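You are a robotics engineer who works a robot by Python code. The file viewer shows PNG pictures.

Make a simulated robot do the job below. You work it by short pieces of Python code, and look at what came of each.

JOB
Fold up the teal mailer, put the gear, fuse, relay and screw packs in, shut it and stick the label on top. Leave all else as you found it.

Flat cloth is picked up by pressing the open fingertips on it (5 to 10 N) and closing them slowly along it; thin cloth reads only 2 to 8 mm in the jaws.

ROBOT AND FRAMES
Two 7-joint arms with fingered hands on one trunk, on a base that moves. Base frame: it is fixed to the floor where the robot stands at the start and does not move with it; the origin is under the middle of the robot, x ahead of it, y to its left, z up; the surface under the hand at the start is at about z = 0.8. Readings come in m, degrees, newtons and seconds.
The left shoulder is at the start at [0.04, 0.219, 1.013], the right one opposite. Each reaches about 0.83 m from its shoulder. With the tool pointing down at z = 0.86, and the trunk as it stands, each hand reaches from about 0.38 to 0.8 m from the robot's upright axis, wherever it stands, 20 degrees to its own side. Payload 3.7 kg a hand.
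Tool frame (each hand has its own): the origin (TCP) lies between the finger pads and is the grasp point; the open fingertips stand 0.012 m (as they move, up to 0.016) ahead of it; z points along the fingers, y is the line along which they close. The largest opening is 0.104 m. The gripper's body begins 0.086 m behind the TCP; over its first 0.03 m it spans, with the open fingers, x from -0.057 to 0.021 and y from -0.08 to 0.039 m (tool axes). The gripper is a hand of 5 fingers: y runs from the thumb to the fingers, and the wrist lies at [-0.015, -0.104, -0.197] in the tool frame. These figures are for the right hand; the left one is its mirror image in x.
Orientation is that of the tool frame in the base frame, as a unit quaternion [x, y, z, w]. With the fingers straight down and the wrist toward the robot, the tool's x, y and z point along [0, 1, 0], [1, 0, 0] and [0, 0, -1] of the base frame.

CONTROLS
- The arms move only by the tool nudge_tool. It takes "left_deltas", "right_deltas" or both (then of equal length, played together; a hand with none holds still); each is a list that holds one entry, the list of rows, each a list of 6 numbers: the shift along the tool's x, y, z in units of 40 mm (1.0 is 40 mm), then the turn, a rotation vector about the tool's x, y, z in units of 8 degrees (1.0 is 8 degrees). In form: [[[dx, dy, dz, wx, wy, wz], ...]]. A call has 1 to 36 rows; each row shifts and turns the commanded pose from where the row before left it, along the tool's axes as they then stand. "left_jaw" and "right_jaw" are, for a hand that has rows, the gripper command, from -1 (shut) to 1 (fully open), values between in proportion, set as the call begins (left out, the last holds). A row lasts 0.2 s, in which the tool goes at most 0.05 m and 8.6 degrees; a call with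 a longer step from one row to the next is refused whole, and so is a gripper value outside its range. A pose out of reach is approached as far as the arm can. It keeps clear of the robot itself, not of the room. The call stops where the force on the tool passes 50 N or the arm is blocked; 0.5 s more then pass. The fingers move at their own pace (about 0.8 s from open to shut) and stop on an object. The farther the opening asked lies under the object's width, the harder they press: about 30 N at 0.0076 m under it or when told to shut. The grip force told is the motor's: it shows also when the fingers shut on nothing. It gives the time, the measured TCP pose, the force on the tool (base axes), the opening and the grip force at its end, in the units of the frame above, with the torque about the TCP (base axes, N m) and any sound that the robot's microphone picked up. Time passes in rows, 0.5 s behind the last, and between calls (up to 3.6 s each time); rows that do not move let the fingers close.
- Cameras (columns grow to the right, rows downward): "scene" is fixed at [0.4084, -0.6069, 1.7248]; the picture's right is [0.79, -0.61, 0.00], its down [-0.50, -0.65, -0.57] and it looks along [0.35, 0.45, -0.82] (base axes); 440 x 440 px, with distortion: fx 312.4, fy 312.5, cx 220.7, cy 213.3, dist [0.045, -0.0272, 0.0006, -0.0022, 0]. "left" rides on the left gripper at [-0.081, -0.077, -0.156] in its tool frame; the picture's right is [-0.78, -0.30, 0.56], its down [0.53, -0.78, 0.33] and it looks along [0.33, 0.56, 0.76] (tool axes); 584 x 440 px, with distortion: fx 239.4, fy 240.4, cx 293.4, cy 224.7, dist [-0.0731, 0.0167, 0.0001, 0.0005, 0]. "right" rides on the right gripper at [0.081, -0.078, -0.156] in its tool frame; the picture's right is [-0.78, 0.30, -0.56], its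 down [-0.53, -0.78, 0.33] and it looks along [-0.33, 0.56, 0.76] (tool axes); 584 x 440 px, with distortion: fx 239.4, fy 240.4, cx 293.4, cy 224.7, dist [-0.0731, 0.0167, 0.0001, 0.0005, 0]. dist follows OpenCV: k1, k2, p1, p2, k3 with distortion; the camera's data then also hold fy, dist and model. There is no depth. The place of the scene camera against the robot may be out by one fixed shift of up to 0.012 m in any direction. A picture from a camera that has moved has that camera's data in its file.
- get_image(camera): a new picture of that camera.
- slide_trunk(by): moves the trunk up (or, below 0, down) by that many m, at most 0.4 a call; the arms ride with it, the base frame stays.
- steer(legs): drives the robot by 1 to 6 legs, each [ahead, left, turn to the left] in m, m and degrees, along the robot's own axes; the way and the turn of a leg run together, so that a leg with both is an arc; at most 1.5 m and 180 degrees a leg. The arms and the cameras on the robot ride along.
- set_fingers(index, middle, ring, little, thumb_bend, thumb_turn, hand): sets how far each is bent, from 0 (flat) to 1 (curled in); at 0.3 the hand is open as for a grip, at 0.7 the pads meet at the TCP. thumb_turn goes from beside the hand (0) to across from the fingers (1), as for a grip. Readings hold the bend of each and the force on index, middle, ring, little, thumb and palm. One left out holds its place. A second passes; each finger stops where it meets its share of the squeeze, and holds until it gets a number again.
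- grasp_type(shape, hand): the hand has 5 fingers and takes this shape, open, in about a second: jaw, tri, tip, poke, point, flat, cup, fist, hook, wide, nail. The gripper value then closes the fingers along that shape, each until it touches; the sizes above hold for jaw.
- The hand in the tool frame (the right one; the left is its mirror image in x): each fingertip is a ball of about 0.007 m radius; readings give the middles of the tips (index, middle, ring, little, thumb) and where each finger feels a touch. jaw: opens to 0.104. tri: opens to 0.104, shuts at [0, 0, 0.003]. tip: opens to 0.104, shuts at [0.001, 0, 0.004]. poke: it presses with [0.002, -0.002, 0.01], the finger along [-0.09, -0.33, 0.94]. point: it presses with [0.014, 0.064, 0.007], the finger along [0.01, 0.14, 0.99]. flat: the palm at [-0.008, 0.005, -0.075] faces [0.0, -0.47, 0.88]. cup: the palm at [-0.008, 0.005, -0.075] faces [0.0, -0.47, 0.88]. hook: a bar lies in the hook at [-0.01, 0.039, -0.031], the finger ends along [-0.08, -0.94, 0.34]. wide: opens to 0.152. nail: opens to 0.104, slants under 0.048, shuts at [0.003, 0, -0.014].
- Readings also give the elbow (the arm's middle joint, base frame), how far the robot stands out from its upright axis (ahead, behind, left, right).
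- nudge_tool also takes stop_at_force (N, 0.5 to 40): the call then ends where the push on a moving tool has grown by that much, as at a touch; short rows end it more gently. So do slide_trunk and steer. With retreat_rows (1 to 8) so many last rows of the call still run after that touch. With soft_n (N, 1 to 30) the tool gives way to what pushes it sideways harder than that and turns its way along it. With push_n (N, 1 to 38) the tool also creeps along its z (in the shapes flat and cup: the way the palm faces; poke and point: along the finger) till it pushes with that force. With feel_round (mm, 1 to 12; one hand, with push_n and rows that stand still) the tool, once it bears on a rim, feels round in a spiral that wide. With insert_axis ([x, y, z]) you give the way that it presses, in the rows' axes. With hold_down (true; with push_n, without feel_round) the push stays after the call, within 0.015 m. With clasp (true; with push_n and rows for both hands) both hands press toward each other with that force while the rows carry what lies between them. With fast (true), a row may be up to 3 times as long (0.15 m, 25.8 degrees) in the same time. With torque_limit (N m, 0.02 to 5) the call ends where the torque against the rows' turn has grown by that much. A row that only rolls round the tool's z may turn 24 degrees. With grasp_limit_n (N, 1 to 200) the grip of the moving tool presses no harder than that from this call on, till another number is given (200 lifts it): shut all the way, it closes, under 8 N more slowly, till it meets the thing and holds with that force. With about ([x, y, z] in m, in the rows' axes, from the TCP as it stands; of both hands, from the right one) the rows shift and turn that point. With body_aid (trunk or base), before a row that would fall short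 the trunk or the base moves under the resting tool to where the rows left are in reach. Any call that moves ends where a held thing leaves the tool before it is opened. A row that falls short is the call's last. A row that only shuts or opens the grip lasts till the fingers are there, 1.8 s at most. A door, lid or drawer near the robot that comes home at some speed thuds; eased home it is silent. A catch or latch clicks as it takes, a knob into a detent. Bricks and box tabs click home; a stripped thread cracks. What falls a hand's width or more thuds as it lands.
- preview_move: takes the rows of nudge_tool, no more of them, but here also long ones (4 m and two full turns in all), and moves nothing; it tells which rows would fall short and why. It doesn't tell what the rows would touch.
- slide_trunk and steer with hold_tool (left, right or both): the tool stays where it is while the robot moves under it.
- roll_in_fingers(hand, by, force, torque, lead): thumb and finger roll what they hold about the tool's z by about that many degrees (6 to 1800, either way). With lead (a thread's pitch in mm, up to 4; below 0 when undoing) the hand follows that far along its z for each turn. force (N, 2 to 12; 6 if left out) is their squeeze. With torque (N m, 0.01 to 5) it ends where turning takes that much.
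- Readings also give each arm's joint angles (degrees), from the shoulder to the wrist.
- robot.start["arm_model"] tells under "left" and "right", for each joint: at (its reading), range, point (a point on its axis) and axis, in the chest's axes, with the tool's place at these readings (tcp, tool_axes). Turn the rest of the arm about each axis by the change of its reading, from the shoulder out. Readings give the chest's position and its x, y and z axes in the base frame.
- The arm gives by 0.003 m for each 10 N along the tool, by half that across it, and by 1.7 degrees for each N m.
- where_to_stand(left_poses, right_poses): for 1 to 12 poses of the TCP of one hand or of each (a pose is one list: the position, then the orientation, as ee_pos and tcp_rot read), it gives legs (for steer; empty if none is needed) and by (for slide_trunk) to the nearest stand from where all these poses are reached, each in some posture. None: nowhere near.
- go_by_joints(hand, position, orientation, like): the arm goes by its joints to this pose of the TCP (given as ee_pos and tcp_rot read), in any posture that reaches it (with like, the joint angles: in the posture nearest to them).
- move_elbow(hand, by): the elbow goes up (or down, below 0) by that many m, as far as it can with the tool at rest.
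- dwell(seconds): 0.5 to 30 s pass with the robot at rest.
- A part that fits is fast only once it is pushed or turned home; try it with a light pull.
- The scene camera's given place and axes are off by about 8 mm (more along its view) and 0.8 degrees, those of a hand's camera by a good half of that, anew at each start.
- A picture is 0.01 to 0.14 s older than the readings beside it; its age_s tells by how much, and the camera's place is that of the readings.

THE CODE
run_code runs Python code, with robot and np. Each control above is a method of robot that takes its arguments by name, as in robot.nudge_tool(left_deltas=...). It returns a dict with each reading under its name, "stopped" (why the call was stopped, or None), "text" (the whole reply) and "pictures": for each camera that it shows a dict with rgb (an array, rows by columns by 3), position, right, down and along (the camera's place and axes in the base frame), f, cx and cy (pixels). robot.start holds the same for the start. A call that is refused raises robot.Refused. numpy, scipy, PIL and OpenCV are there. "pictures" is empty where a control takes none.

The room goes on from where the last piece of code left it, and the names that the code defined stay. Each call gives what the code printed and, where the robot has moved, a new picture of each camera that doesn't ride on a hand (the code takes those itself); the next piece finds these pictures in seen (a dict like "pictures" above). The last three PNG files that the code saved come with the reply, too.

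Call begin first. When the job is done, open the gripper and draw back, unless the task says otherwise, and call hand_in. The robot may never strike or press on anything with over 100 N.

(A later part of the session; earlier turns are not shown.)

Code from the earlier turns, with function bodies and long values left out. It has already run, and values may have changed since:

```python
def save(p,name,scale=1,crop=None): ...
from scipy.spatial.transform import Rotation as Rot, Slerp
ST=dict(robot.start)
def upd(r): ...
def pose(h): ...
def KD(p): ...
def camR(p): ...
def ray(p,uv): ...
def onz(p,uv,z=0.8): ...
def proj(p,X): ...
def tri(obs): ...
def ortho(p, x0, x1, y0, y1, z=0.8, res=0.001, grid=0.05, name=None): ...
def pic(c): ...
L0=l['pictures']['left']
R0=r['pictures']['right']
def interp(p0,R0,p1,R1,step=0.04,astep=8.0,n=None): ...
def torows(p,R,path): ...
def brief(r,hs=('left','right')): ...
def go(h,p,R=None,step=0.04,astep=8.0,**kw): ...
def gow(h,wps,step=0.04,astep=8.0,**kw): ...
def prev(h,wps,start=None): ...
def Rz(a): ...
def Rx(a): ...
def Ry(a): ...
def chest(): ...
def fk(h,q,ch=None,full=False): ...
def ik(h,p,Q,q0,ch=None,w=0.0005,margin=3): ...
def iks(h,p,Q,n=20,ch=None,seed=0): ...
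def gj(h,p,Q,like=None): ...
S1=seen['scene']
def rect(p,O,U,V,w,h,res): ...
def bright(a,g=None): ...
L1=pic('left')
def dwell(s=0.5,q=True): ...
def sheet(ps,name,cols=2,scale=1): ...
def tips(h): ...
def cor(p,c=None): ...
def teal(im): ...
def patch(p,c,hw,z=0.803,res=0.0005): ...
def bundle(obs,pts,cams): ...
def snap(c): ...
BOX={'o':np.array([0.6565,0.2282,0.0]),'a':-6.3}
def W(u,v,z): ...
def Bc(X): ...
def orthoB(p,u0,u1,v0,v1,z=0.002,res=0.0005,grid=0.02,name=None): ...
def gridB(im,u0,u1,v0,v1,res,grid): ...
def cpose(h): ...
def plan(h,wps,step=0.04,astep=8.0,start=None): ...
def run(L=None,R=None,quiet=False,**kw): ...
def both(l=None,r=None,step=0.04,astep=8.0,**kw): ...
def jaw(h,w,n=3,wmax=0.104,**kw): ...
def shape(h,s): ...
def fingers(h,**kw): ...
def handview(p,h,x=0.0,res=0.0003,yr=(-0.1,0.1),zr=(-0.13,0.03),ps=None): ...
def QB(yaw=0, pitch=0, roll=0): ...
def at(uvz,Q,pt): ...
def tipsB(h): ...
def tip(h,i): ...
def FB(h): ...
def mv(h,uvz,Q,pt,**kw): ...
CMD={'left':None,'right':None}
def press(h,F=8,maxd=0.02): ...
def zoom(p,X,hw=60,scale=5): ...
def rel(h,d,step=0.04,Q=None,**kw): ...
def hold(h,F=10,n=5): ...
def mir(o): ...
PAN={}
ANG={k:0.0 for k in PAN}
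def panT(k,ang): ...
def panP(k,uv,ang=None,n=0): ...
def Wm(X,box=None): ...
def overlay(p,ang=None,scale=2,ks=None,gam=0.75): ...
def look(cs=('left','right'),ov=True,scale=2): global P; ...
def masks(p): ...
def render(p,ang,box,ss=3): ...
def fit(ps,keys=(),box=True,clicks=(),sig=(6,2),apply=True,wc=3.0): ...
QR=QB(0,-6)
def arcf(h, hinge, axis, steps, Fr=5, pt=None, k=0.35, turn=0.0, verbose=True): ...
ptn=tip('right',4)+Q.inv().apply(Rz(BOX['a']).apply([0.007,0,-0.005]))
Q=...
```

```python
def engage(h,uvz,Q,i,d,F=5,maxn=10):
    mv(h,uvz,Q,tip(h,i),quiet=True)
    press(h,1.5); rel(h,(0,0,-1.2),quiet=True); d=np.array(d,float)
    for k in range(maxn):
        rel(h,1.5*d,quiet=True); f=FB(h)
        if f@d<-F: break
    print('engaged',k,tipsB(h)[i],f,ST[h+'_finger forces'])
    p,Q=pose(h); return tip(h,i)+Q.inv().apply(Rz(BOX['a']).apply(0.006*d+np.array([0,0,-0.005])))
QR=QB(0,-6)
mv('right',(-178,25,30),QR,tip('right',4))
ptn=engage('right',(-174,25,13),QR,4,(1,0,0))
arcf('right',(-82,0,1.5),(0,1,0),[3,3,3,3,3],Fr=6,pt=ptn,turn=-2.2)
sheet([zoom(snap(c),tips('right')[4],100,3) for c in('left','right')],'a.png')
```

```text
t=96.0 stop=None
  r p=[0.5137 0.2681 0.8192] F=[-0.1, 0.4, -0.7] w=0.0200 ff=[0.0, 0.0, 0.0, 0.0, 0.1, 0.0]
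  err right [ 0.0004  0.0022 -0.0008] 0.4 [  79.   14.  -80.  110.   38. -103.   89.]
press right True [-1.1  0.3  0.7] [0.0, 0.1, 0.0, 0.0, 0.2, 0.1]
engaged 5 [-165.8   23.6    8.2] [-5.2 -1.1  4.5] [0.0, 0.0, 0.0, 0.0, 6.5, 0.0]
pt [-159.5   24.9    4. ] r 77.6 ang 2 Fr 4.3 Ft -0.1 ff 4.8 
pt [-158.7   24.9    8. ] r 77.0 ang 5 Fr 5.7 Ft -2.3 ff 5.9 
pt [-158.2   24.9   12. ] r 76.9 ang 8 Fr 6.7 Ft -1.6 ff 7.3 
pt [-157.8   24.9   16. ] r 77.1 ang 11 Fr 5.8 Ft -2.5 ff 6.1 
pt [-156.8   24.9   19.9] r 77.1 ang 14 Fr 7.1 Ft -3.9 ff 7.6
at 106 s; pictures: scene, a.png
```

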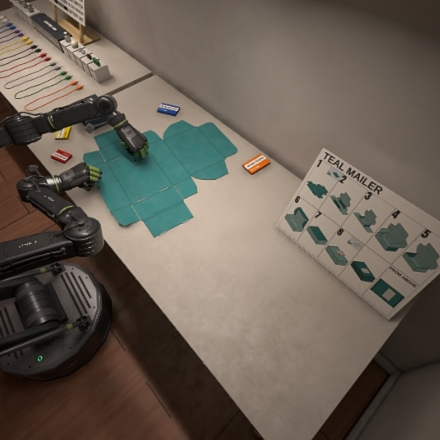

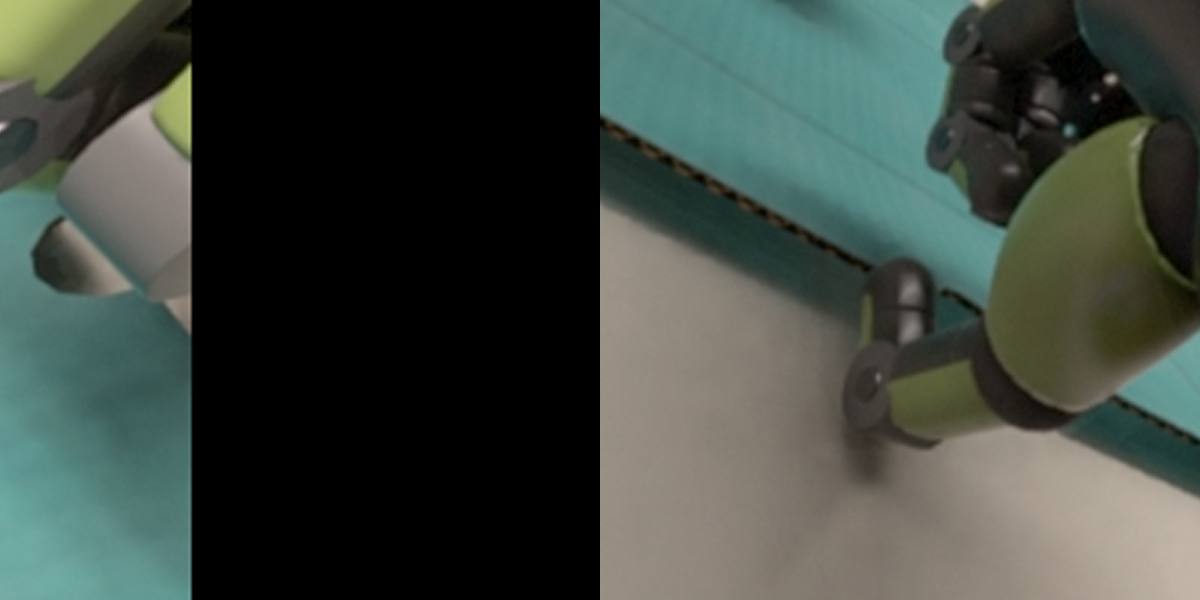

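```python
arcf('right',(-82,0,1.5),(0,1,0),[4,4,4,4,5,5,5],Fr=5,pt=ptn,turn=0)
print(tipsB('left')[0],FB('left'))
look()
```

```text
pt [-156.1   24.9   25.3] r 77.8 ang 18 Fr -0.8 Ft -0.1 ff 0.1 
pt [-152.8   24.9   29.9] r 76.3 ang 22 Fr 0.2 Ft -0.1 ff 0.1 
pt [-149.3   24.9   34.1] r 74.8 ang 26 Fr 1.0 Ft -0.9 ff 0.1 
pt [-145.7   24.9   38. ] r 73.4 ang 30 Fr -0.7 Ft -0.5 ff 0.1 
pt [-141.    24.9   42.6] r 71.9 ang 35 Fr 0.1 Ft 0.1 ff 0.1 
pt [-136.1   24.9   46.6] r 70.4 ang 40 Fr -0.1 Ft -0.1 ff 0.1 
pt [-130.9   24.9   50.1] r 68.9 ang 45 Fr 0.2 Ft -0.1 ff 0.1 
[13.  61.5 10.7] [ 2.8 -5.4 20.4]
at 112 s; pictures: scene, left.png, right.png
```

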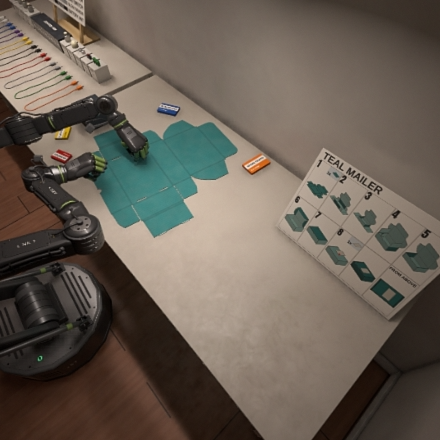

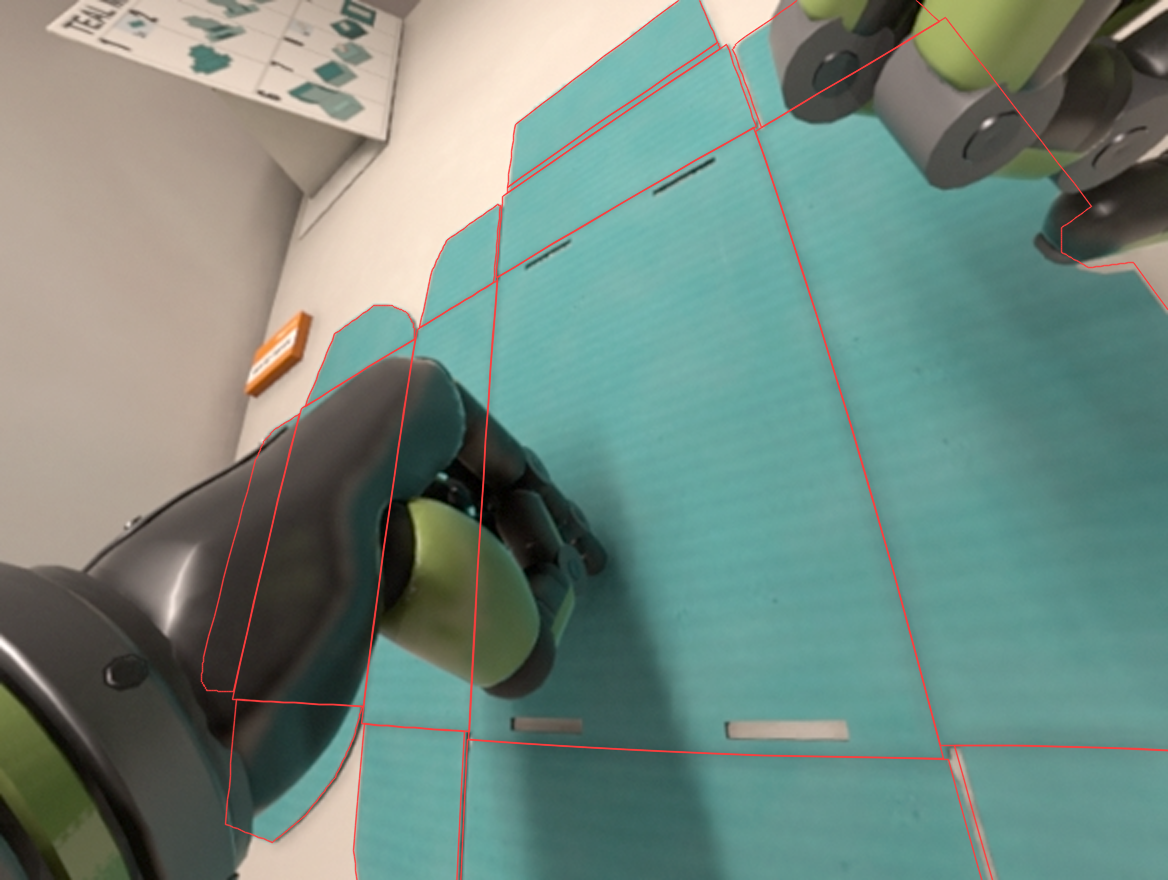

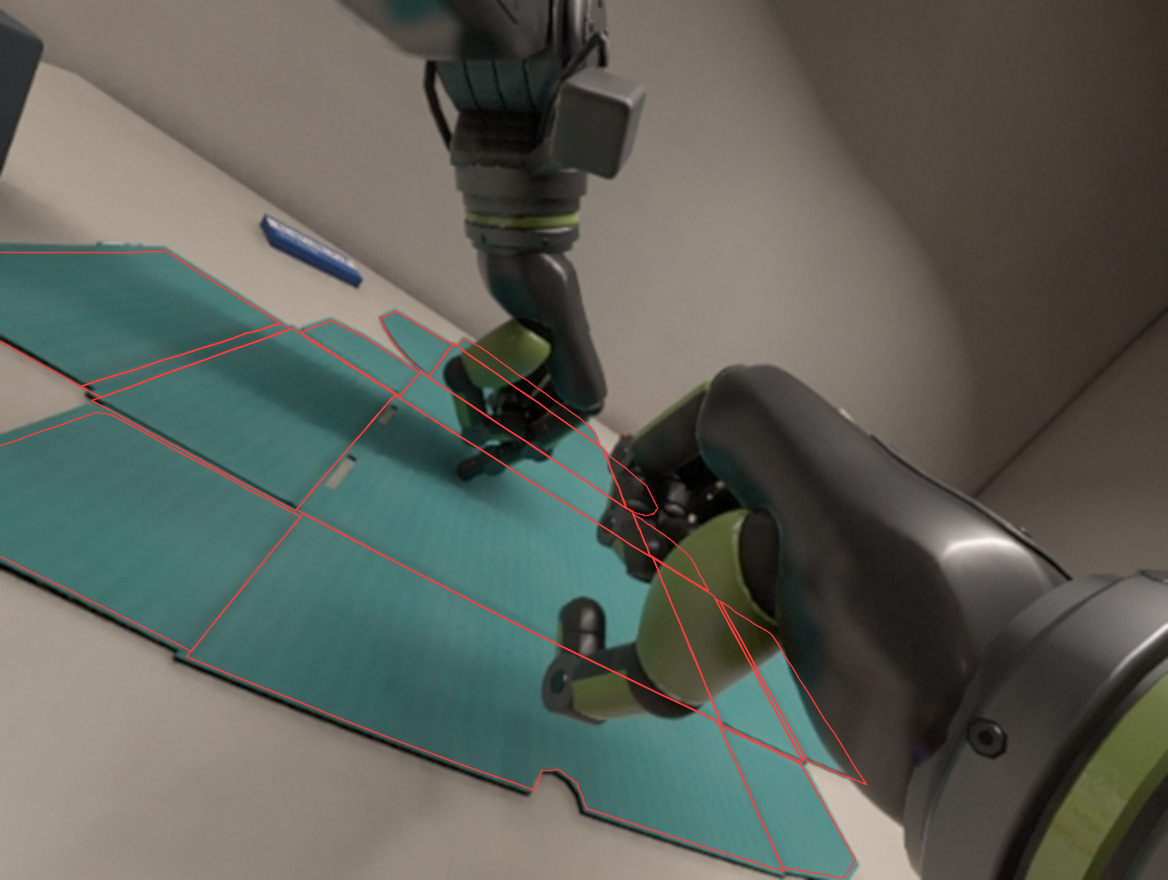

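```python
for p,px in((L0,(380,789)),(L0,(1166,293)),(L0,(622,648)),(R0,(0,755)),(R0,(1000,877)),(L1,(699,834)),(L1,(1015,687))):
    print(onz(cor(p),np.array(px)/2-0.25,0.801))
S1c=cor(S1); ortho(S1c,0.35,1.15,-0.45,0.8,0.801,name='os.png')
p,Q=cpose('right'); go('right',p+[0,-0.08,0.05],QB(0,0))
rel('left',(0,0,40))
```

```text
[0.3708 0.6985 0.801 ]
[0.4242 0.0609 0.801 ]
[0.3925 0.4226 0.801 ]
[0.4199 0.1156 0.801 ]
[ 0.5493 -0.9556  0.801 ]
[0.3713 0.6981 0.801 ]
[0.3889 0.473  0.801 ]
t=113.5 stop=None
  r p=[0.5548 0.1821 0.9101] F=[0.1, -0.4, -0.6] w=0.0201 ff=[0.0, 0.0, 0.0, 0.0, 0.0, 0.1]
  err right [ 0.0003 -0.0016 -0.0003] 0.4 [  88.   26.  -70.  104.   56. -101.   72.]
t=114.8 stop=None
  l p=[0.6821 0.2845 0.8359] F=[-1.1, 0.4, 0.2] w=0.0001 ff=[0.0, 0.0, 0.0, 0.0, 0.0, 0.0]
  err left [ 0.0007  0.0024 -0.0147] 0.7 [ 82.   6. -54.  35.  85. -79. -53.]
at 115 s; pictures: scene, os.png
```

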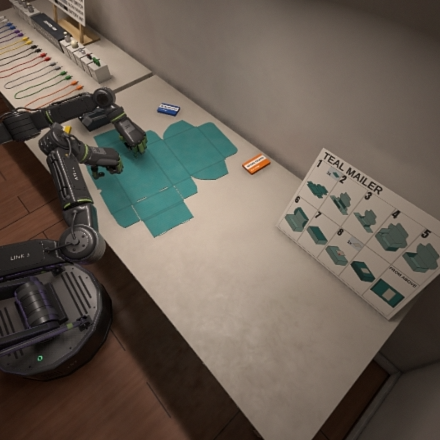

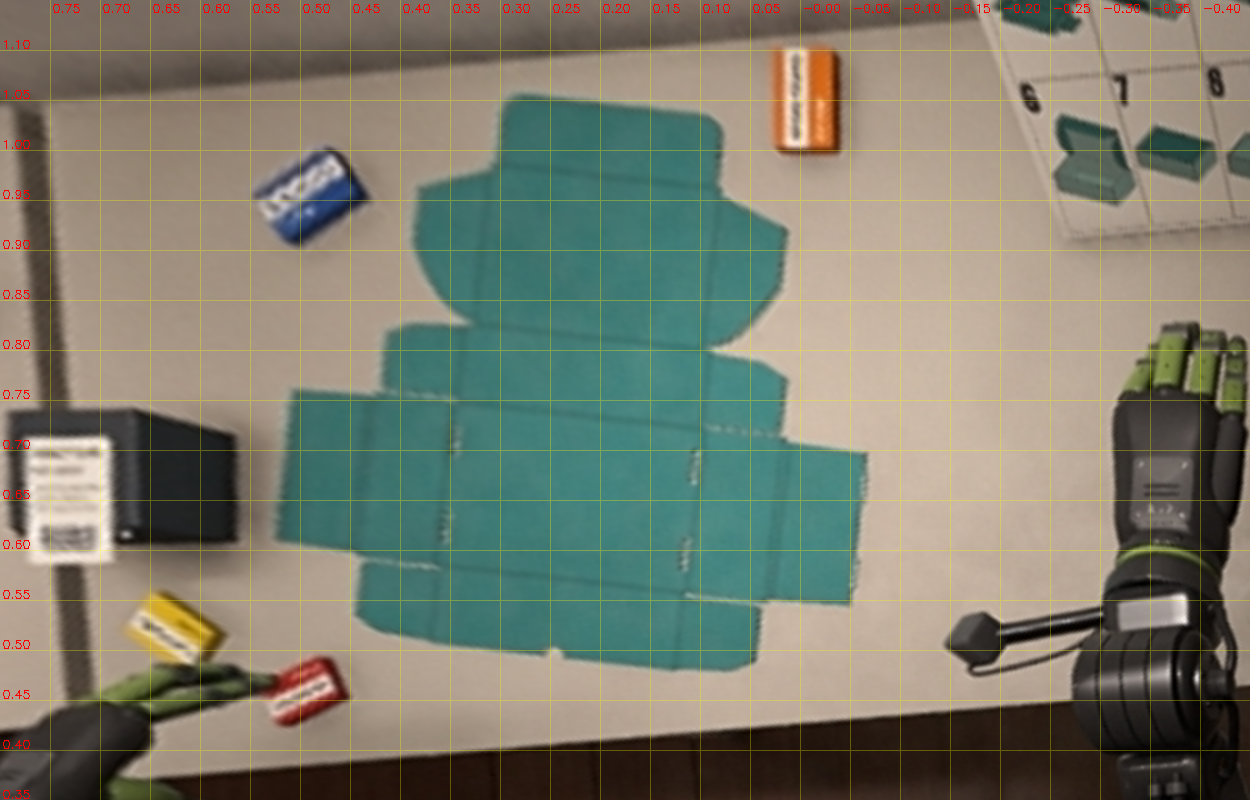

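```python
_run=run
def run(L=None,R=None,quiet=False,**kw):
    unk=[h for h,x in(('left',L),('right',R)) if x and CMD[h] is None and np.linalg.norm(ST[h+'_wrist_force'])>3]
    r=_run(L,R,quiet,**kw)
    for h in unk: CMD[h]=None
    return r
def steer(a,l,t=0,**kw):
    r=upd(robot.steer(legs=[[float(a),float(l),float(t)]],**kw)); CMD['left']=CMD['right']=None; print('base',r['robot x, y, heading'],r['stopped']); return r
def drive(x,y,hd,**kw):
    x0,y0,h0=ST['robot x, y, heading']; dt=hd-h0
    d=Rz(-(h0+dt/2)).apply([x-x0,y-y0,0]); return steer(d[0],d[1],dt,**kw)
CMD['left']=None
rel('left',(-20,20,40),Q=QB(-40),quiet=True)
shape('right','poke')
drive(0.03,0.11,0)
QL=QB(-35);QR=QB(35)
both(at((-10,85,40),QL,tip('left',0)),at((-10,-85,40),QR,tip('right',0)))
both(at((-10,85,11),QL,tip('left',0)),at((-10,-85,11),QR,tip('right',0)))
r=run(L=[cpose('left')]*5,R=[cpose('right')]*5,push_n=5,hold_down=True)
print(tipsB('left')[0],tipsB('right')[0])
```

```text
base [0.0324, 0.1081, -0.4] None
t=121.5 stop=None
  l p=[0.6559 0.3176 0.846 ] F=[0.4, -1.3, 0.3] w=0.0001 ff=[0.0, 0.0, 0.0, 0.0, 0.1, 0.0]
  r p=[0.6413 0.1439 0.8476] F=[0.6, 0.0, -0.2] w=0.0000 ff=[0.1, 0.1, 0.0, 0.0, 0.1, 0.1]
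  err left [0.0006 0.0001 0.0013] 0.3 [ 72.  36. -52.  73.  75. -74. -12.]
  err right [0.0001 0.0002 0.0028] 0.3 [ 82.  11. -71.  72.  60. -70.  28.]
t=122.8 stop=None
  l p=[0.6566 0.3176 0.8165] F=[-0.1, -0.5, -0.3] w=0.0001 ff=[0.1, 0.1, 0.1, 0.0, 0.0, 0.1]
  r p=[0.6413 0.1441 0.8183] F=[0.2, 0.6, 0.0] w=0.0000 ff=[0.0, 0.0, 0.0, 0.1, 0.0, 0.0]
  err left [0.0013 0.0001 0.0008] 0.3 [ 71.  37. -54.  72.  75. -70. -13.]
  err right [0.0001 0.0004 0.0025] 0.3 [ 81.  12. -74.  72.  59. -67.  29.]
t=124.3 stop=None
  l p=[0.6572 0.3186 0.8136] F=[1.3, -0.6, 5.3] w=0.0001 ff=[5.0, 0.1, 0.1, 0.1, 0.0, 0.0]
  r p=[0.6408 0.1409 0.8132] F=[0.9, 1.4, 5.9] w=0.0000 ff=[5.5, 0.0, 0.0, 0.0, 0.1, 0.0]
  err left [ 0.0019  0.0011 -0.0021] 0.7 [ 70.  37. -54.  73.  75. -70. -13.]
  err right [-0.0004 -0.0028 -0.0026] 0.3 [ 80.  12. -74.  72.  59. -67.  29.]
[-8.2 86.3  8.9] [ -9.2 -87.8   9.5]
at 124 s; pictures: scene
```

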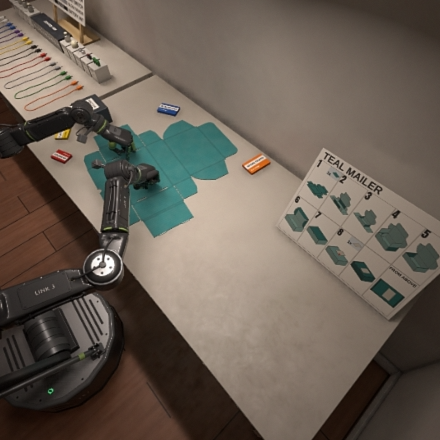

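```python
def slide(o,a,F=5,hs=('left','right'),step=0.01):
    o=np.array([o[0],o[1],0.]); n=max(2,int(np.ceil(max(np.linalg.norm(o-BOX['o'])/step,abs(a-BOX['a'])/2))))
    PP={}
    for h in hs:
        p,Q=cpose(h); PP['L' if h=='left' else 'R']=[(BOX['o']+(o-BOX['o'])*k/n+Rz((a-BOX['a'])*k/n).apply(p-BOX['o']),Rz((a-BOX['a'])*k/n)*Q) for k in range(1,n+1)]
    r=run(**PP,push_n=F,hold_down=True); BOX['o']=o; BOX['a']=a; return r
ANG['front']=0
slide((0.60,0.135),4.8)
look(('left','right','scene')); fit(P.values())
```

```text
t=127.3 stop=None
  l p=[0.5852 0.2244 0.8142] F=[2.8, 1.8, 8.8] w=0.0001 ff=[8.6, 0.0, 0.0, 0.0, 0.0, 0.0]
  r p=[0.5996 0.0464 0.8147] F=[0.1, -0.3, 0.5] w=0.0000 ff=[0.6, 0.1, 0.0, 0.1, 0.0, 0.1]
  err left [0.0004 0.0016 0.0006] 0.4 [ 67.  36. -58.  99.  58. -75.  23.]
  err right [0.0014 0.0015 0.0015] 0.2 [ 76.  31. -70.  90.  67. -67.  17.]
fit [0.6574 0.2296] -4.81 {} cost 353.2
at 127 s; pictures: scene, left.png, right.png, scene.png
```

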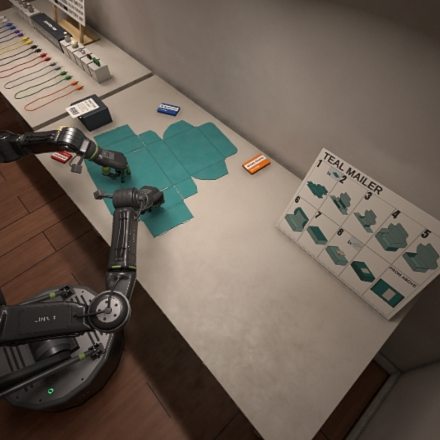

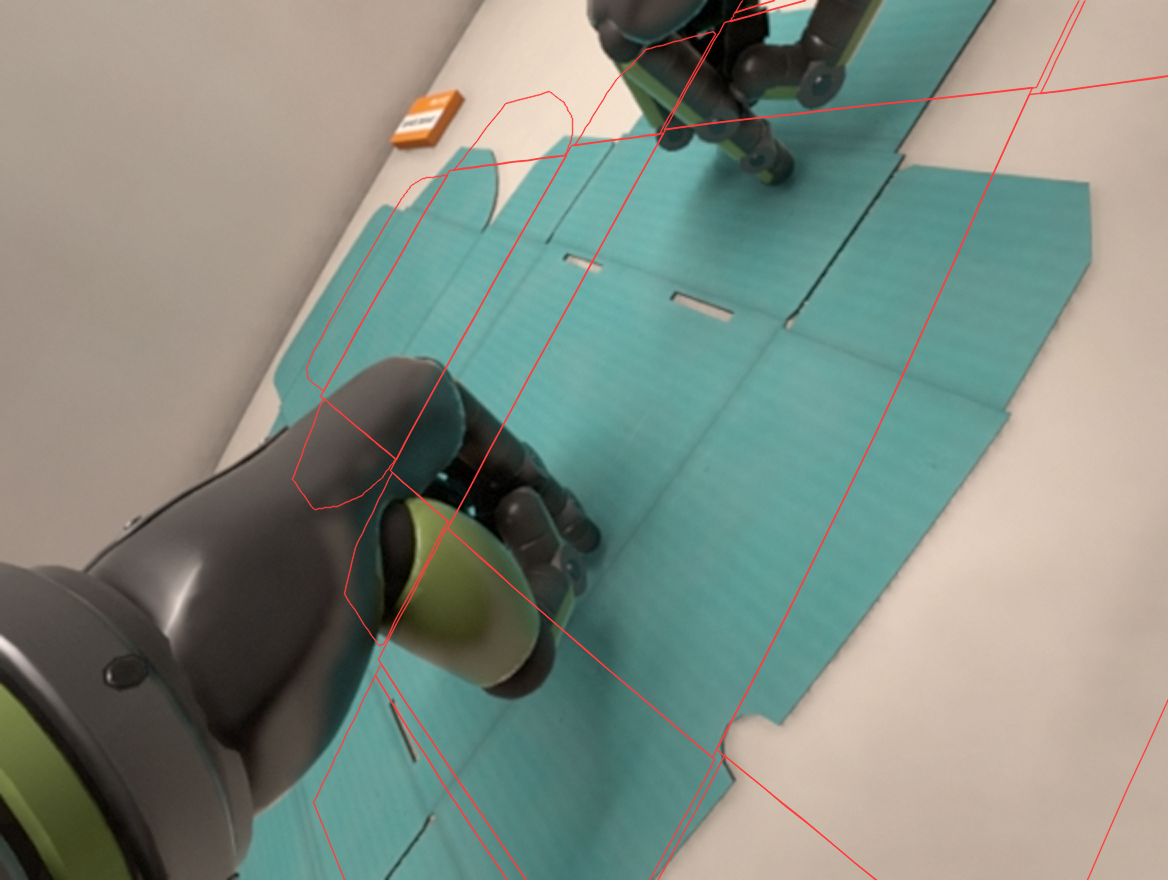

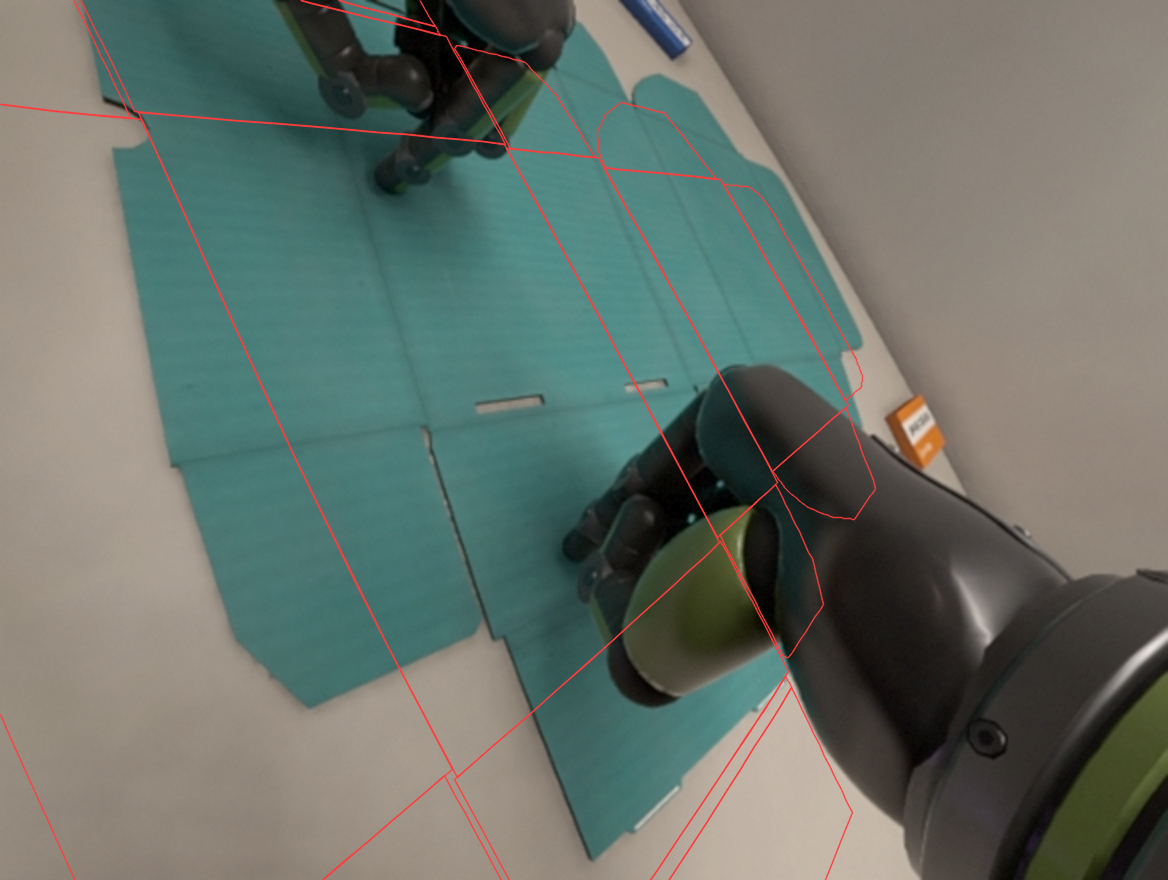

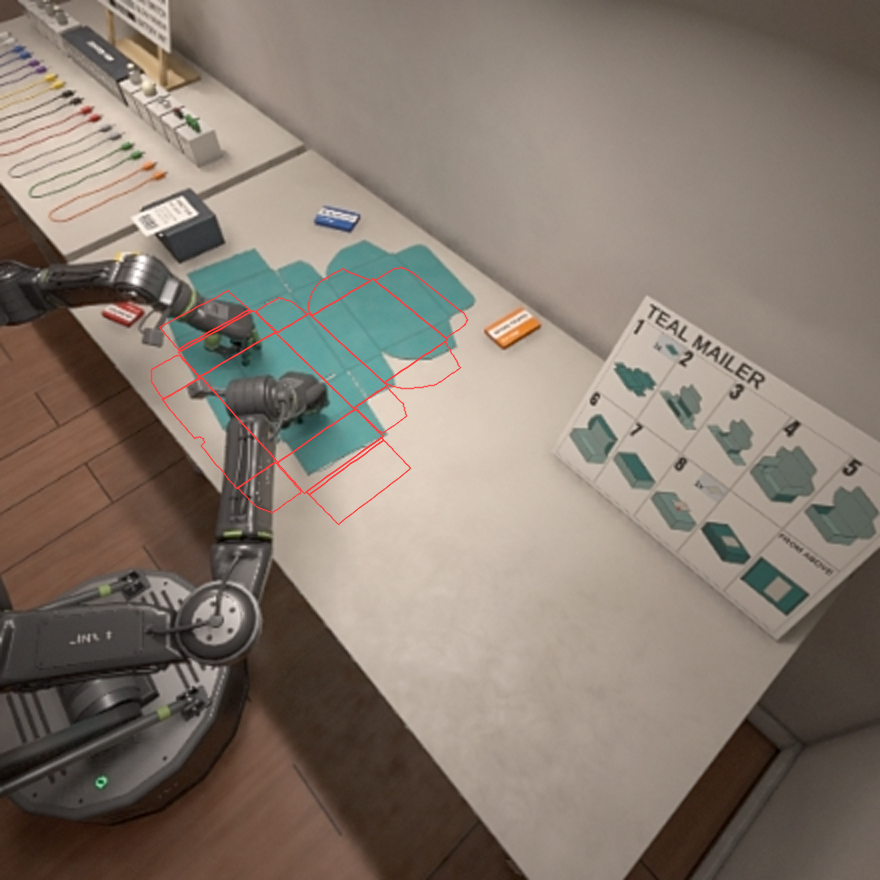

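```python
def lift(h,dz=40,**kw):
    p,Q=pose(h); CMD[h]=None
    r=go(h,p+[0,0,dz/1000],Q,quiet=True,**kw); CMD[h]=None; return r
lift('left',60);lift('right',60)
for h in('left','right'): fingers(h,index=0.1,middle=0.1)
dwell(1.0)
print(ST['left_fingertips'],ST['right_fingertips'])
QL=QB(-25,15);QR=QB(25,15)
def pad(h): return (tip(h,0)+tip(h,1))/2
both(at((10,80,50),QL,pad('left')),at((10,-80,50),QR,pad('right')))
print(tipsB('left'),tipsB('right'))
look(('left',))
```

```text
[[-0.0074, 0.0569, 0.0041], [0.0115, 0.0792, -0.0034], [0.0249, -0.0068, -0.056], [0.0374, -0.0086, -0.0624], [-0.0062, -0.0032, -0.0415]] [[0.0076, 0.0423, 0.0069], [-0.0099, 0.0583, -0.0046], [-0.0251, -0.0077, -0.0555], [-0.0374, -0.0084, -0.0619], [0.0063, -0.0032, -0.041]]
t=134.6 stop=None
  l p=[0.6126 0.3385 0.8705] F=[0.9, -0.4, 0.4] w=0.0775 ff=[0.0, 0.1, 0.1, 0.0, 0.0, 0.0]
  r p=[0.6121 0.1314 0.8645] F=[0.7, -0.3, -0.3] w=0.0769 ff=[0.1, 0.0, 0.0, 0.0, 0.0, 0.0]
  err left [-0.0035 -0.0009  0.0015] 0.3 [ 79.  36. -55.  75.  72. -92.   2.]
  err right [-0.0029 -0.0021 -0.0006] 0.5 [ 89.   6. -72.  62.  68. -87.  33.]
[[ 19.6  58.6  60.4]
 [ 33.8  77.1  53.9]
 [-36.4 124.  125.4]
 [-31.2 135.3 132.1]
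 [-49.6  95.8 110.4]] [[  36.4  -56.4   53.6]
 [  42.5  -75.1   44.3]
 [ -19.6 -121.2  119. ]
 [ -13.4 -131.9  125.4]
 [ -32.5  -92.6  103.9]]
at 135 s; pictures: scene, left.png
```

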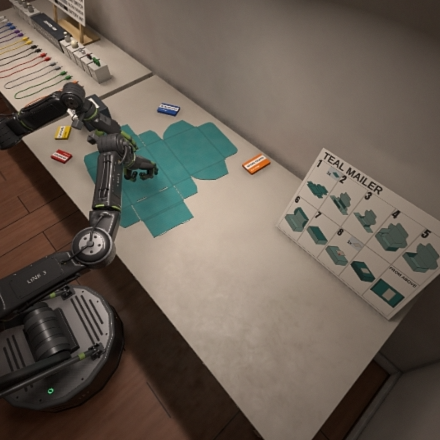

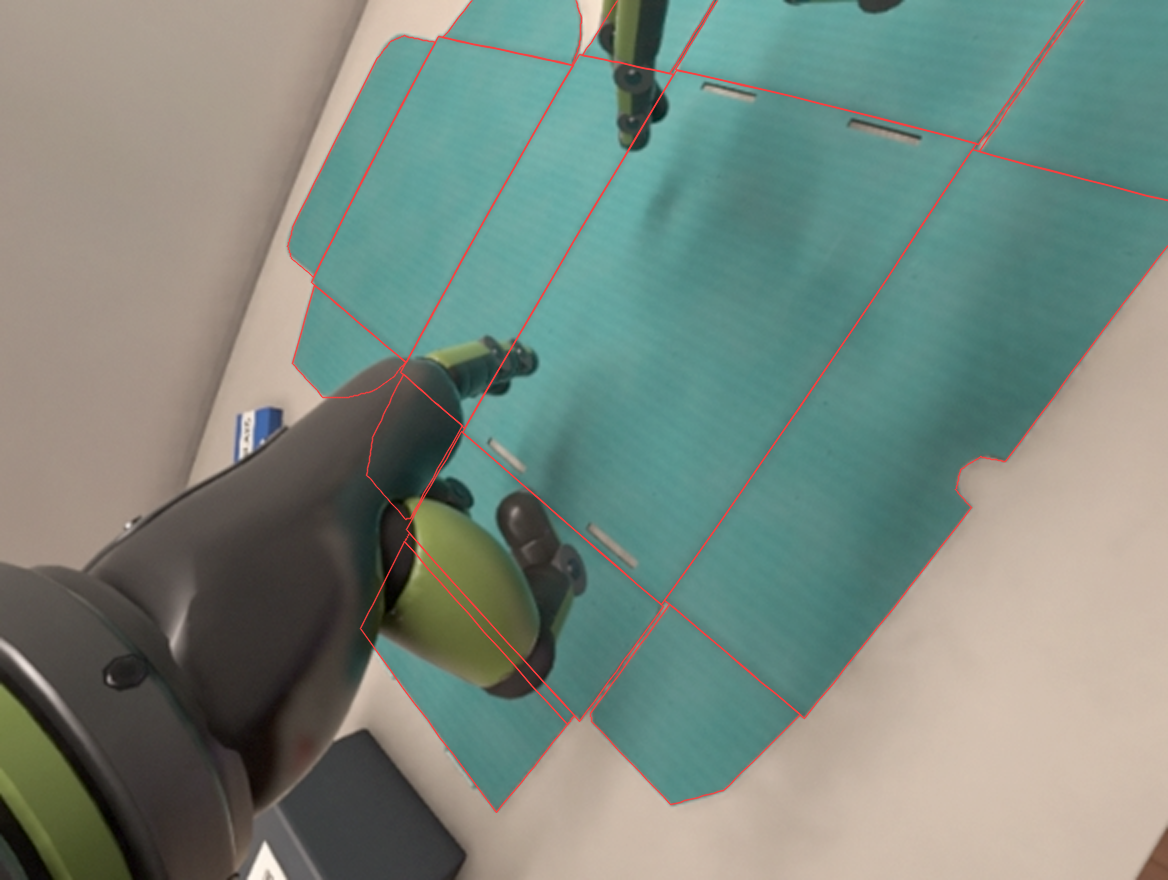

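```python
def settle(h):
    for k in range(8):
        b=np.array(ST[h+'_fingertips']); dwell(0.5)
        if np.abs(np.array(ST[h+'_fingertips'])-b).max()<0.0022: break
def fingers(h,**kw):
    r=upd(robot.set_fingers(hand=h,**kw)); settle(h); return r
for h in('left','right'): fingers(h,index=0.03,middle=0.03)
print(ST['right_fingertips'],ST['right_bend'])
QL=QB(-25,14,0);QR=QB(25,14,0)
both(at((30,80,30),QL,tip('left',1)),at((30,-80,30),QR,tip('right',1)))
print(tipsB('left'),tipsB('right'))
both(at((30,80,12),QL,tip('left',1)),at((30,-80,12),QR,tip('right',1)))
r=run(L=[cpose('left')]*6,R=[cpose('right')]*6,push_n=4,hold_down=True)
old=dict(BOX)
slide((0.645,0.20),-2,F=4)
fit([snap(c) for c in('left','right','scene')])
```

```text
[[0.0113, 0.0931, -0.0212], [-0.0094, 0.1015, -0.0153], [-0.0251, -0.0077, -0.0555], [-0.0374, -0.0084, -0.0619], [0.0063, -0.0032, -0.041]] [0.03, 0.03, 0.95, 0.96, 1.0, 1.0]
t=139.1 stop=None
  l p=[0.5954 0.3489 0.8404] F=[0.3, -0.1, 0.2] w=0.0831 ff=[0.1, 0.0, 0.0, 0.1, 0.0, 0.0]
  r p=[0.5788 0.1193 0.8406] F=[-1.7, 0.1, -0.1] w=0.0831 ff=[0.0, 0.1, 0.0, 0.1, 0.0, 0.0]
  err left [-0.0036  0.0003  0.0007] 0.6 [ 75.  41. -56.  81.  72. -89.   4.]
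  err right [-0.0027 -0.0017 -0.0001] 0.6 [ 86.  13. -75.  77.  68. -86.  42.]
[[ 10.8  63.8  36.8]
 [ 26.5  80.6  29.9]
 [-54.7 133.3  95.3]
 [-49.6 144.7 101.9]
 [-67.8 105.   80.4]] [[  12.4  -65.6   36.8]
 [  27.2  -81.5   29. ]
 [ -52.6 -136.5   95.3]
 [ -46.5 -147.2  101.6]
 [ -65.3 -107.8   80.1]]
t=139.8 stop=None
  l p=[0.5971 0.3498 0.822 ] F=[0.1, -0.2, -0.2] w=0.0831 ff=[0.0, 0.0, 0.1, 0.1, 0.0, 0.0]
  r p=[0.5789 0.1196 0.8231] F=[0.2, -0.2, 0.0] w=0.0831 ff=[0.0, 0.0, 0.0, 0.0, 0.0, 0.1]
  err left [-0.0019  0.0012  0.0003] 0.5 [ 73.  41. -56.  82.  71. -87.   4.]
  err right [-0.0026 -0.0014  0.0004] 0.6 [ 84.  13. -76.  78.  66. -84.  42.]
t=141.5 stop=None
  l p=[0.5949 0.3486 0.817 ] F=[0.9, 0.4, 3.3] w=0.0831 ff=[0.0, 2.8, 0.1, 0.0, 0.1, 0.1]
  r p=[0.5769 0.1194 0.8169] F=[-0.2, -0.2, 4.2] w=0.0831 ff=[0.1, 3.6, 0.0, 0.0, 0.0, 0.1]
  err left [-0.0041 -0.     -0.0047] 0.5 [ 72.  42. -56.  83.  71. -85.   4.]
  err right [-0.0046 -0.0016 -0.0058] 0.6 [ 84.  14. -76.  79.  65. -84.  42.]
t=143.0 stop=None
  l p=[0.5752 0.3154 0.8159] F=[-1.0, -0.6, 3.1] w=0.0831 ff=[0.0, 3.2, 0.1, 0.0, 0.1, 0.0]
  r p=[0.5682 0.0834 0.8146] F=[0.8, -0.4, -0.1] w=0.0831 ff=[0.1, 0.3, 0.1, 0.0, 0.0, 0.0]
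  err left [-0.0015 -0.0003 -0.0011] 0.3 [ 70.  41. -57.  90.  68. -87.  14.]
  err right [-0.0018 -0.0025 -0.0023] 0.5 [ 82.  20. -75.  84.  67. -84.  39.]
fit [0.6559 0.2261] -4.62 {} cost 279.1
at 143 s; pictures: scene
```

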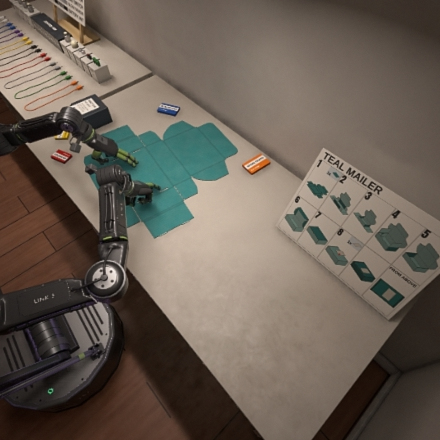

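```python
def rel2(dl,dr,step=0.004,**kw):
    a=Rz(BOX['a'])
    return both((cpose('left')[0]+a.apply(np.array(dl,float)/1000),None),(cpose('right')[0]+a.apply(np.array(dr,float)/1000),None),step=step,**kw)
lift('left',15);lift('right',15)
both(at((30,80,13),QL,tip('left',1)),at((30,-80,13),QR,tip('right',1)),quiet=True)
for k in range(10):
    dl=-1.5*(FB('left')[2]<7);dr=-1.5*(FB('right')[2]<7)
    if dl==0 and dr==0: break
    rel2((0,0,dl),(0,0,dr),quiet=True)
print(k,FB('left'),FB('right'),ST['left_finger forces'],ST['right_finger forces'])
for k in range(3):
    rel2((-3,-6,0),(-3,-6,0),quiet=True); print(FB('left'),FB('right'),tipsB('left')[1],tipsB('right')[1])
fit([snap(c) for c in('left','right','scene')])
```

```text
9 [-0.2  1.9  5.9] [-3.6 -1.5  6.3] [0.0, 6.0, 0.1, 0.0, 0.0, 0.1] [0.1, 6.6, 0.1, 0.0, 0.0, 0.0]
[1.9 1.2 8. ] [1.2 2.1 9. ] [30.5 75.5  8.2] [ 29.4 -80.9   5.7]
[ 1.1 -2.9  6.4] [1.3 1.7 7.8] [29.3 64.5  6.9] [ 24.5 -87.4   6.2]
[2.2 3.2 7.2] [ 0.2  1.7 10.4] [19.5 60.3  6.7] [ 21.3 -98.4   5.2]
fit [0.6522 0.2208] -4.35 {} cost 253.1
at 156 s; pictures: scene
```

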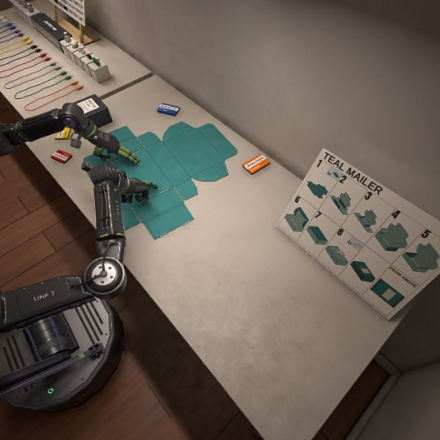

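```python
lift('left',70);lift('right',70)
for h in('left','right'): shape(h,'nail')
r=run(L=[cpose('left')]*5,R=[cpose('right')]*5,left_jaw=2*0.045/0.104-1,right_jaw=2*0.045/0.104-1,quiet=True); settle('left')
drive(0.06,0.17,0)
QL=QB(35,7);QR=QB(-5,7)
tl=at((100,219,40),QL,tip('left',0));tr=at((97,-225,40),QR,tip('right',0))
for h,t in(('left',tl),('right',tr)):
    q,e=ik(h,*t,ST[h+'_joint angles']);print(q.round(),e)
both(tl,tr)
print(tipsB('left'),tipsB('right'))
look()
```

```text
base [0.0647, 0.1726, 0.7] None
[ 81.  21. -62.  52.  44. -86.  54.] 1.8613636046164094e-06
[ 84.  29. -74.  71.  58. -81.  50.] 4.621107137807038e-07
t=168.8 stop=None
  l p=[0.7393 0.4158 0.8317] F=[-0.5, 0.7, 0.4] w=0.0453 ff=[0.1, 0.1, 0.0, 0.1, 0.1, 0.0]
  r p=[ 0.7026 -0.0063  0.8331] F=[-0.5, -0.4, -0.2] w=0.0444 ff=[0.0, 0.1, 0.0, 0.0, 0.0, 0.0]
  err left [-0.0015 -0.0006  0.    ] 0.4 [ 81.  21. -61.  52.  42. -87.  54.]
  err right [0.001  0.0006 0.0019] 0.2 [ 84.  29. -73.  71.  58. -81.  50.]
[[ 98.6 218.2  40.2]
 [ 68.5 209.8  77.4]
 [ 57.8 221.1  87.2]
 [ 51.3 229.9  93. ]
 [ 48.9 183.1  49.9]] [[  98.  -224.4   41.8]
 [  69.4 -232.1   79. ]
 [  64.5 -247.6   88.1]
 [  64.  -259.2   94.4]
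 [  40.1 -219.3   51.2]]
at 169 s; pictures: scene, left.png, right.png
```

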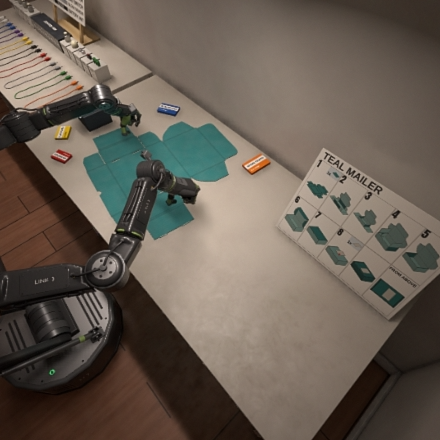

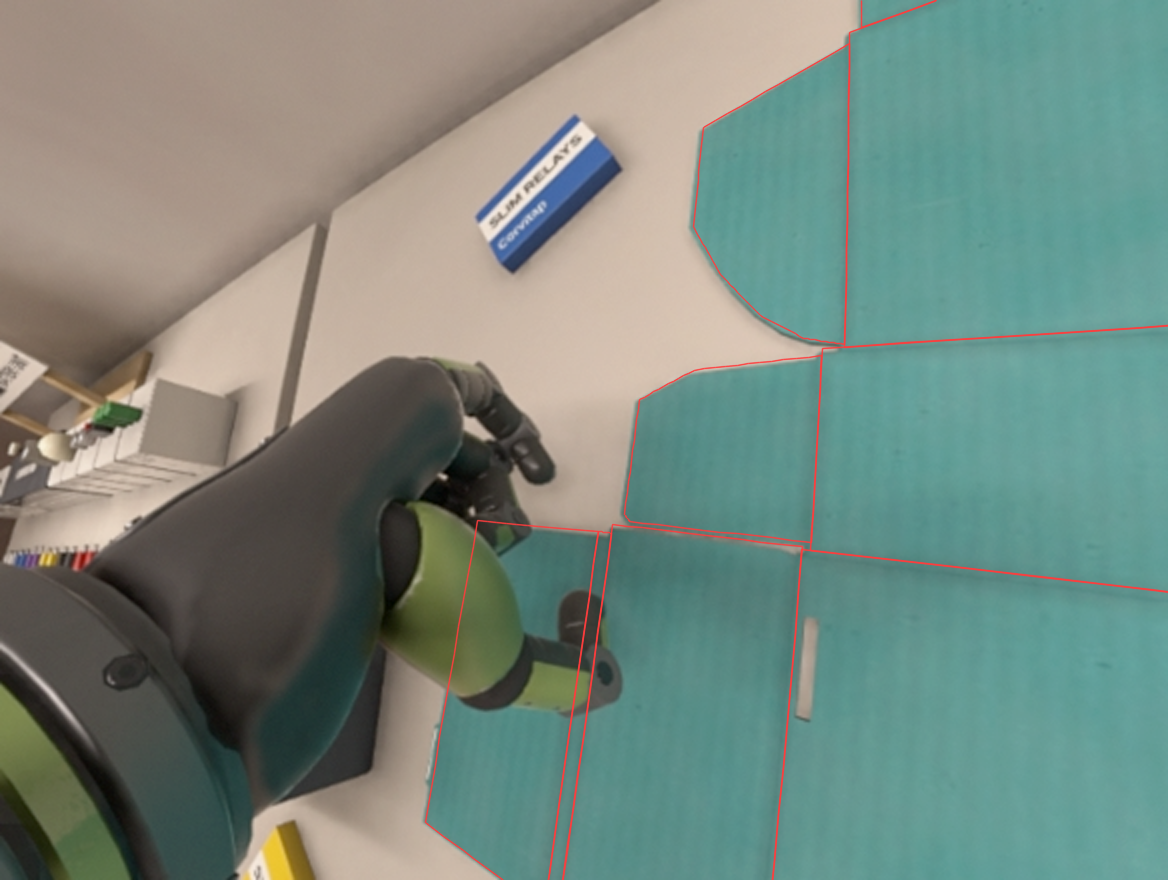

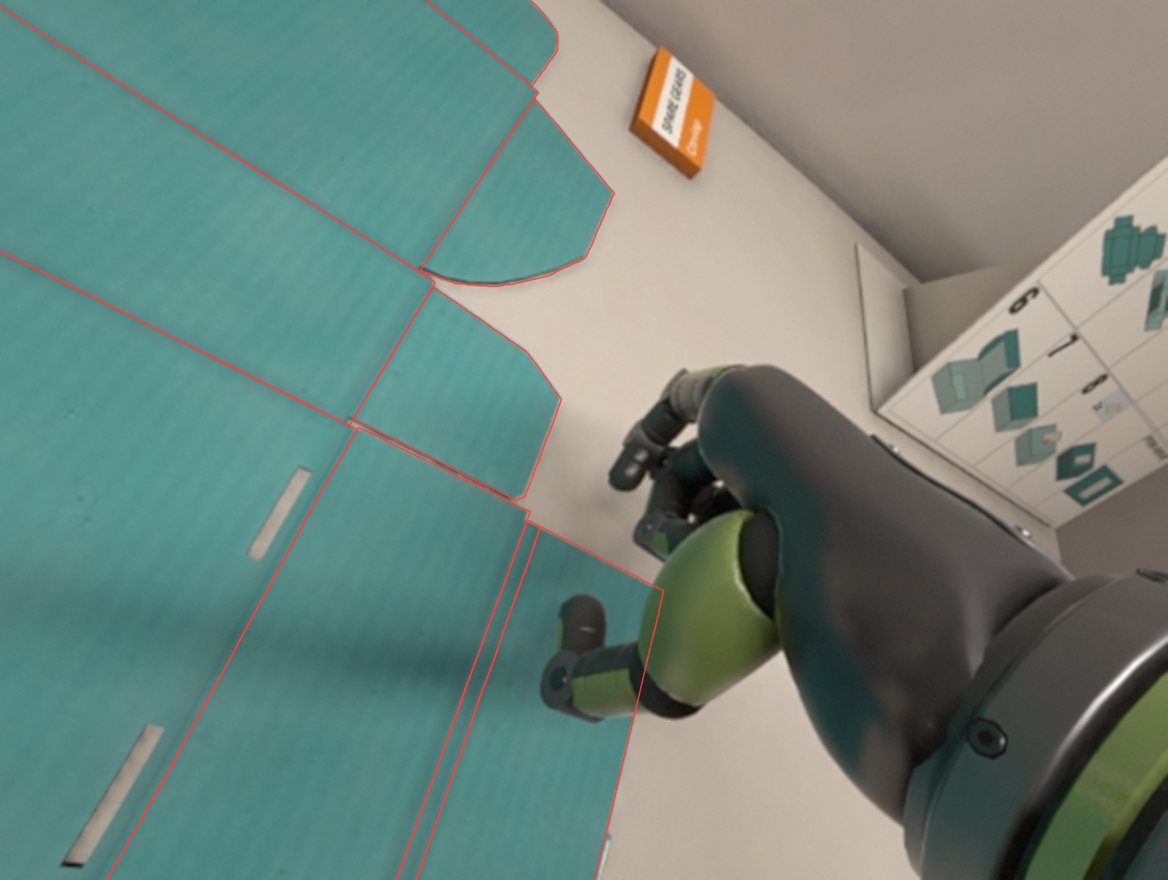

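```python
both(at((99,218,13),QL,tip('left',0)),at((95,-222,13),QR,tip('right',0)),quiet=True)
for h in('left','right'):
    press(h,1.5); rel(h,(0,0,-2),quiet=True); print(tipsB(h)[0],FB(h))
rel2((-9,-9,0),(-8,0,0),quiet=True); print(tipsB('left')[0],tipsB('right')[0],FB('left'),FB('right'))
def slide(o,a,hs=('left','right'),step=0.006,**kw):
    o=np.array([o[0],o[1],0.]); n=max(2,int(np.ceil(max(np.linalg.norm(o-BOX['o'])/step,abs(a-BOX['a'])/1))))
    PP={}
    for h in hs:
        p,Q=cpose(h); PP['L' if h=='left' else 'R']=[(BOX['o']+(o-BOX['o'])*k/n+Rz((a-BOX['a'])*k/n).apply(p-BOX['o']),Rz((a-BOX['a'])*k/n)*Q) for k in range(1,n+1)]
    r=run(**PP,**kw); BOX['o']=o; BOX['a']=a; return r
slide((0.615,0.175),3)
def refit(keys=(),cs=('left','right','scene'),**kw):
    global P
    P={c:snap(c) for c in cs}; fit(P.values(),keys,**kw)
    sheet([overlay(P[c],scale=1.3) for c in cs if c!='scene'],'a.png')
refit(); print(tipsB('left')[0],tipsB('right')[0])
```

```text
press left True [-0.3  0.1  1.7] [1.1, 0.1, 0.0, 0.0, 0.0, 0.0]
[ 98.7 217.    5.2] [-0.7  0.   3.5]
press right True [-0.  -0.8  1.9] [1.7, 0.0, 0.0, 0.0, 0.1, 0.0]
[  95.6 -221.2    5.4] [-0.3 -0.1  3.3]
[ 88.5 207.    6.1] [  90.4 -222.9    6.2] [ 0.2 -0.3  0.9] [1.4 0.8 3.7]
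t=178.0 stop=None
  l p=[0.6685 0.3674 0.7966] F=[1.4, 0.2, 2.0] w=0.0443 ff=[2.6, 0.1, 0.0, 0.1, 0.0, 0.0]
  r p=[ 0.6836 -0.0403  0.7975] F=[-0.1, 1.2, 3.9] w=0.0448 ff=[3.4, 0.0, 0.0, 0.0, 0.0, 0.0]
  err left [ 0.0009 -0.0005  0.0013] 0.6 [  71.   25.  -60.   78.   37. -100.   75.]
  err right [0.0005 0.001  0.0028] 0.4 [ 78.  37. -72.  78.  59. -75.  42.]
fit [0.6082 0.1767] 3.54 {} cost 6079.4
[ 97.  203.3   6.4] [  93.  -223.9    7.2]
at 178 s; pictures: scene, a.png
```

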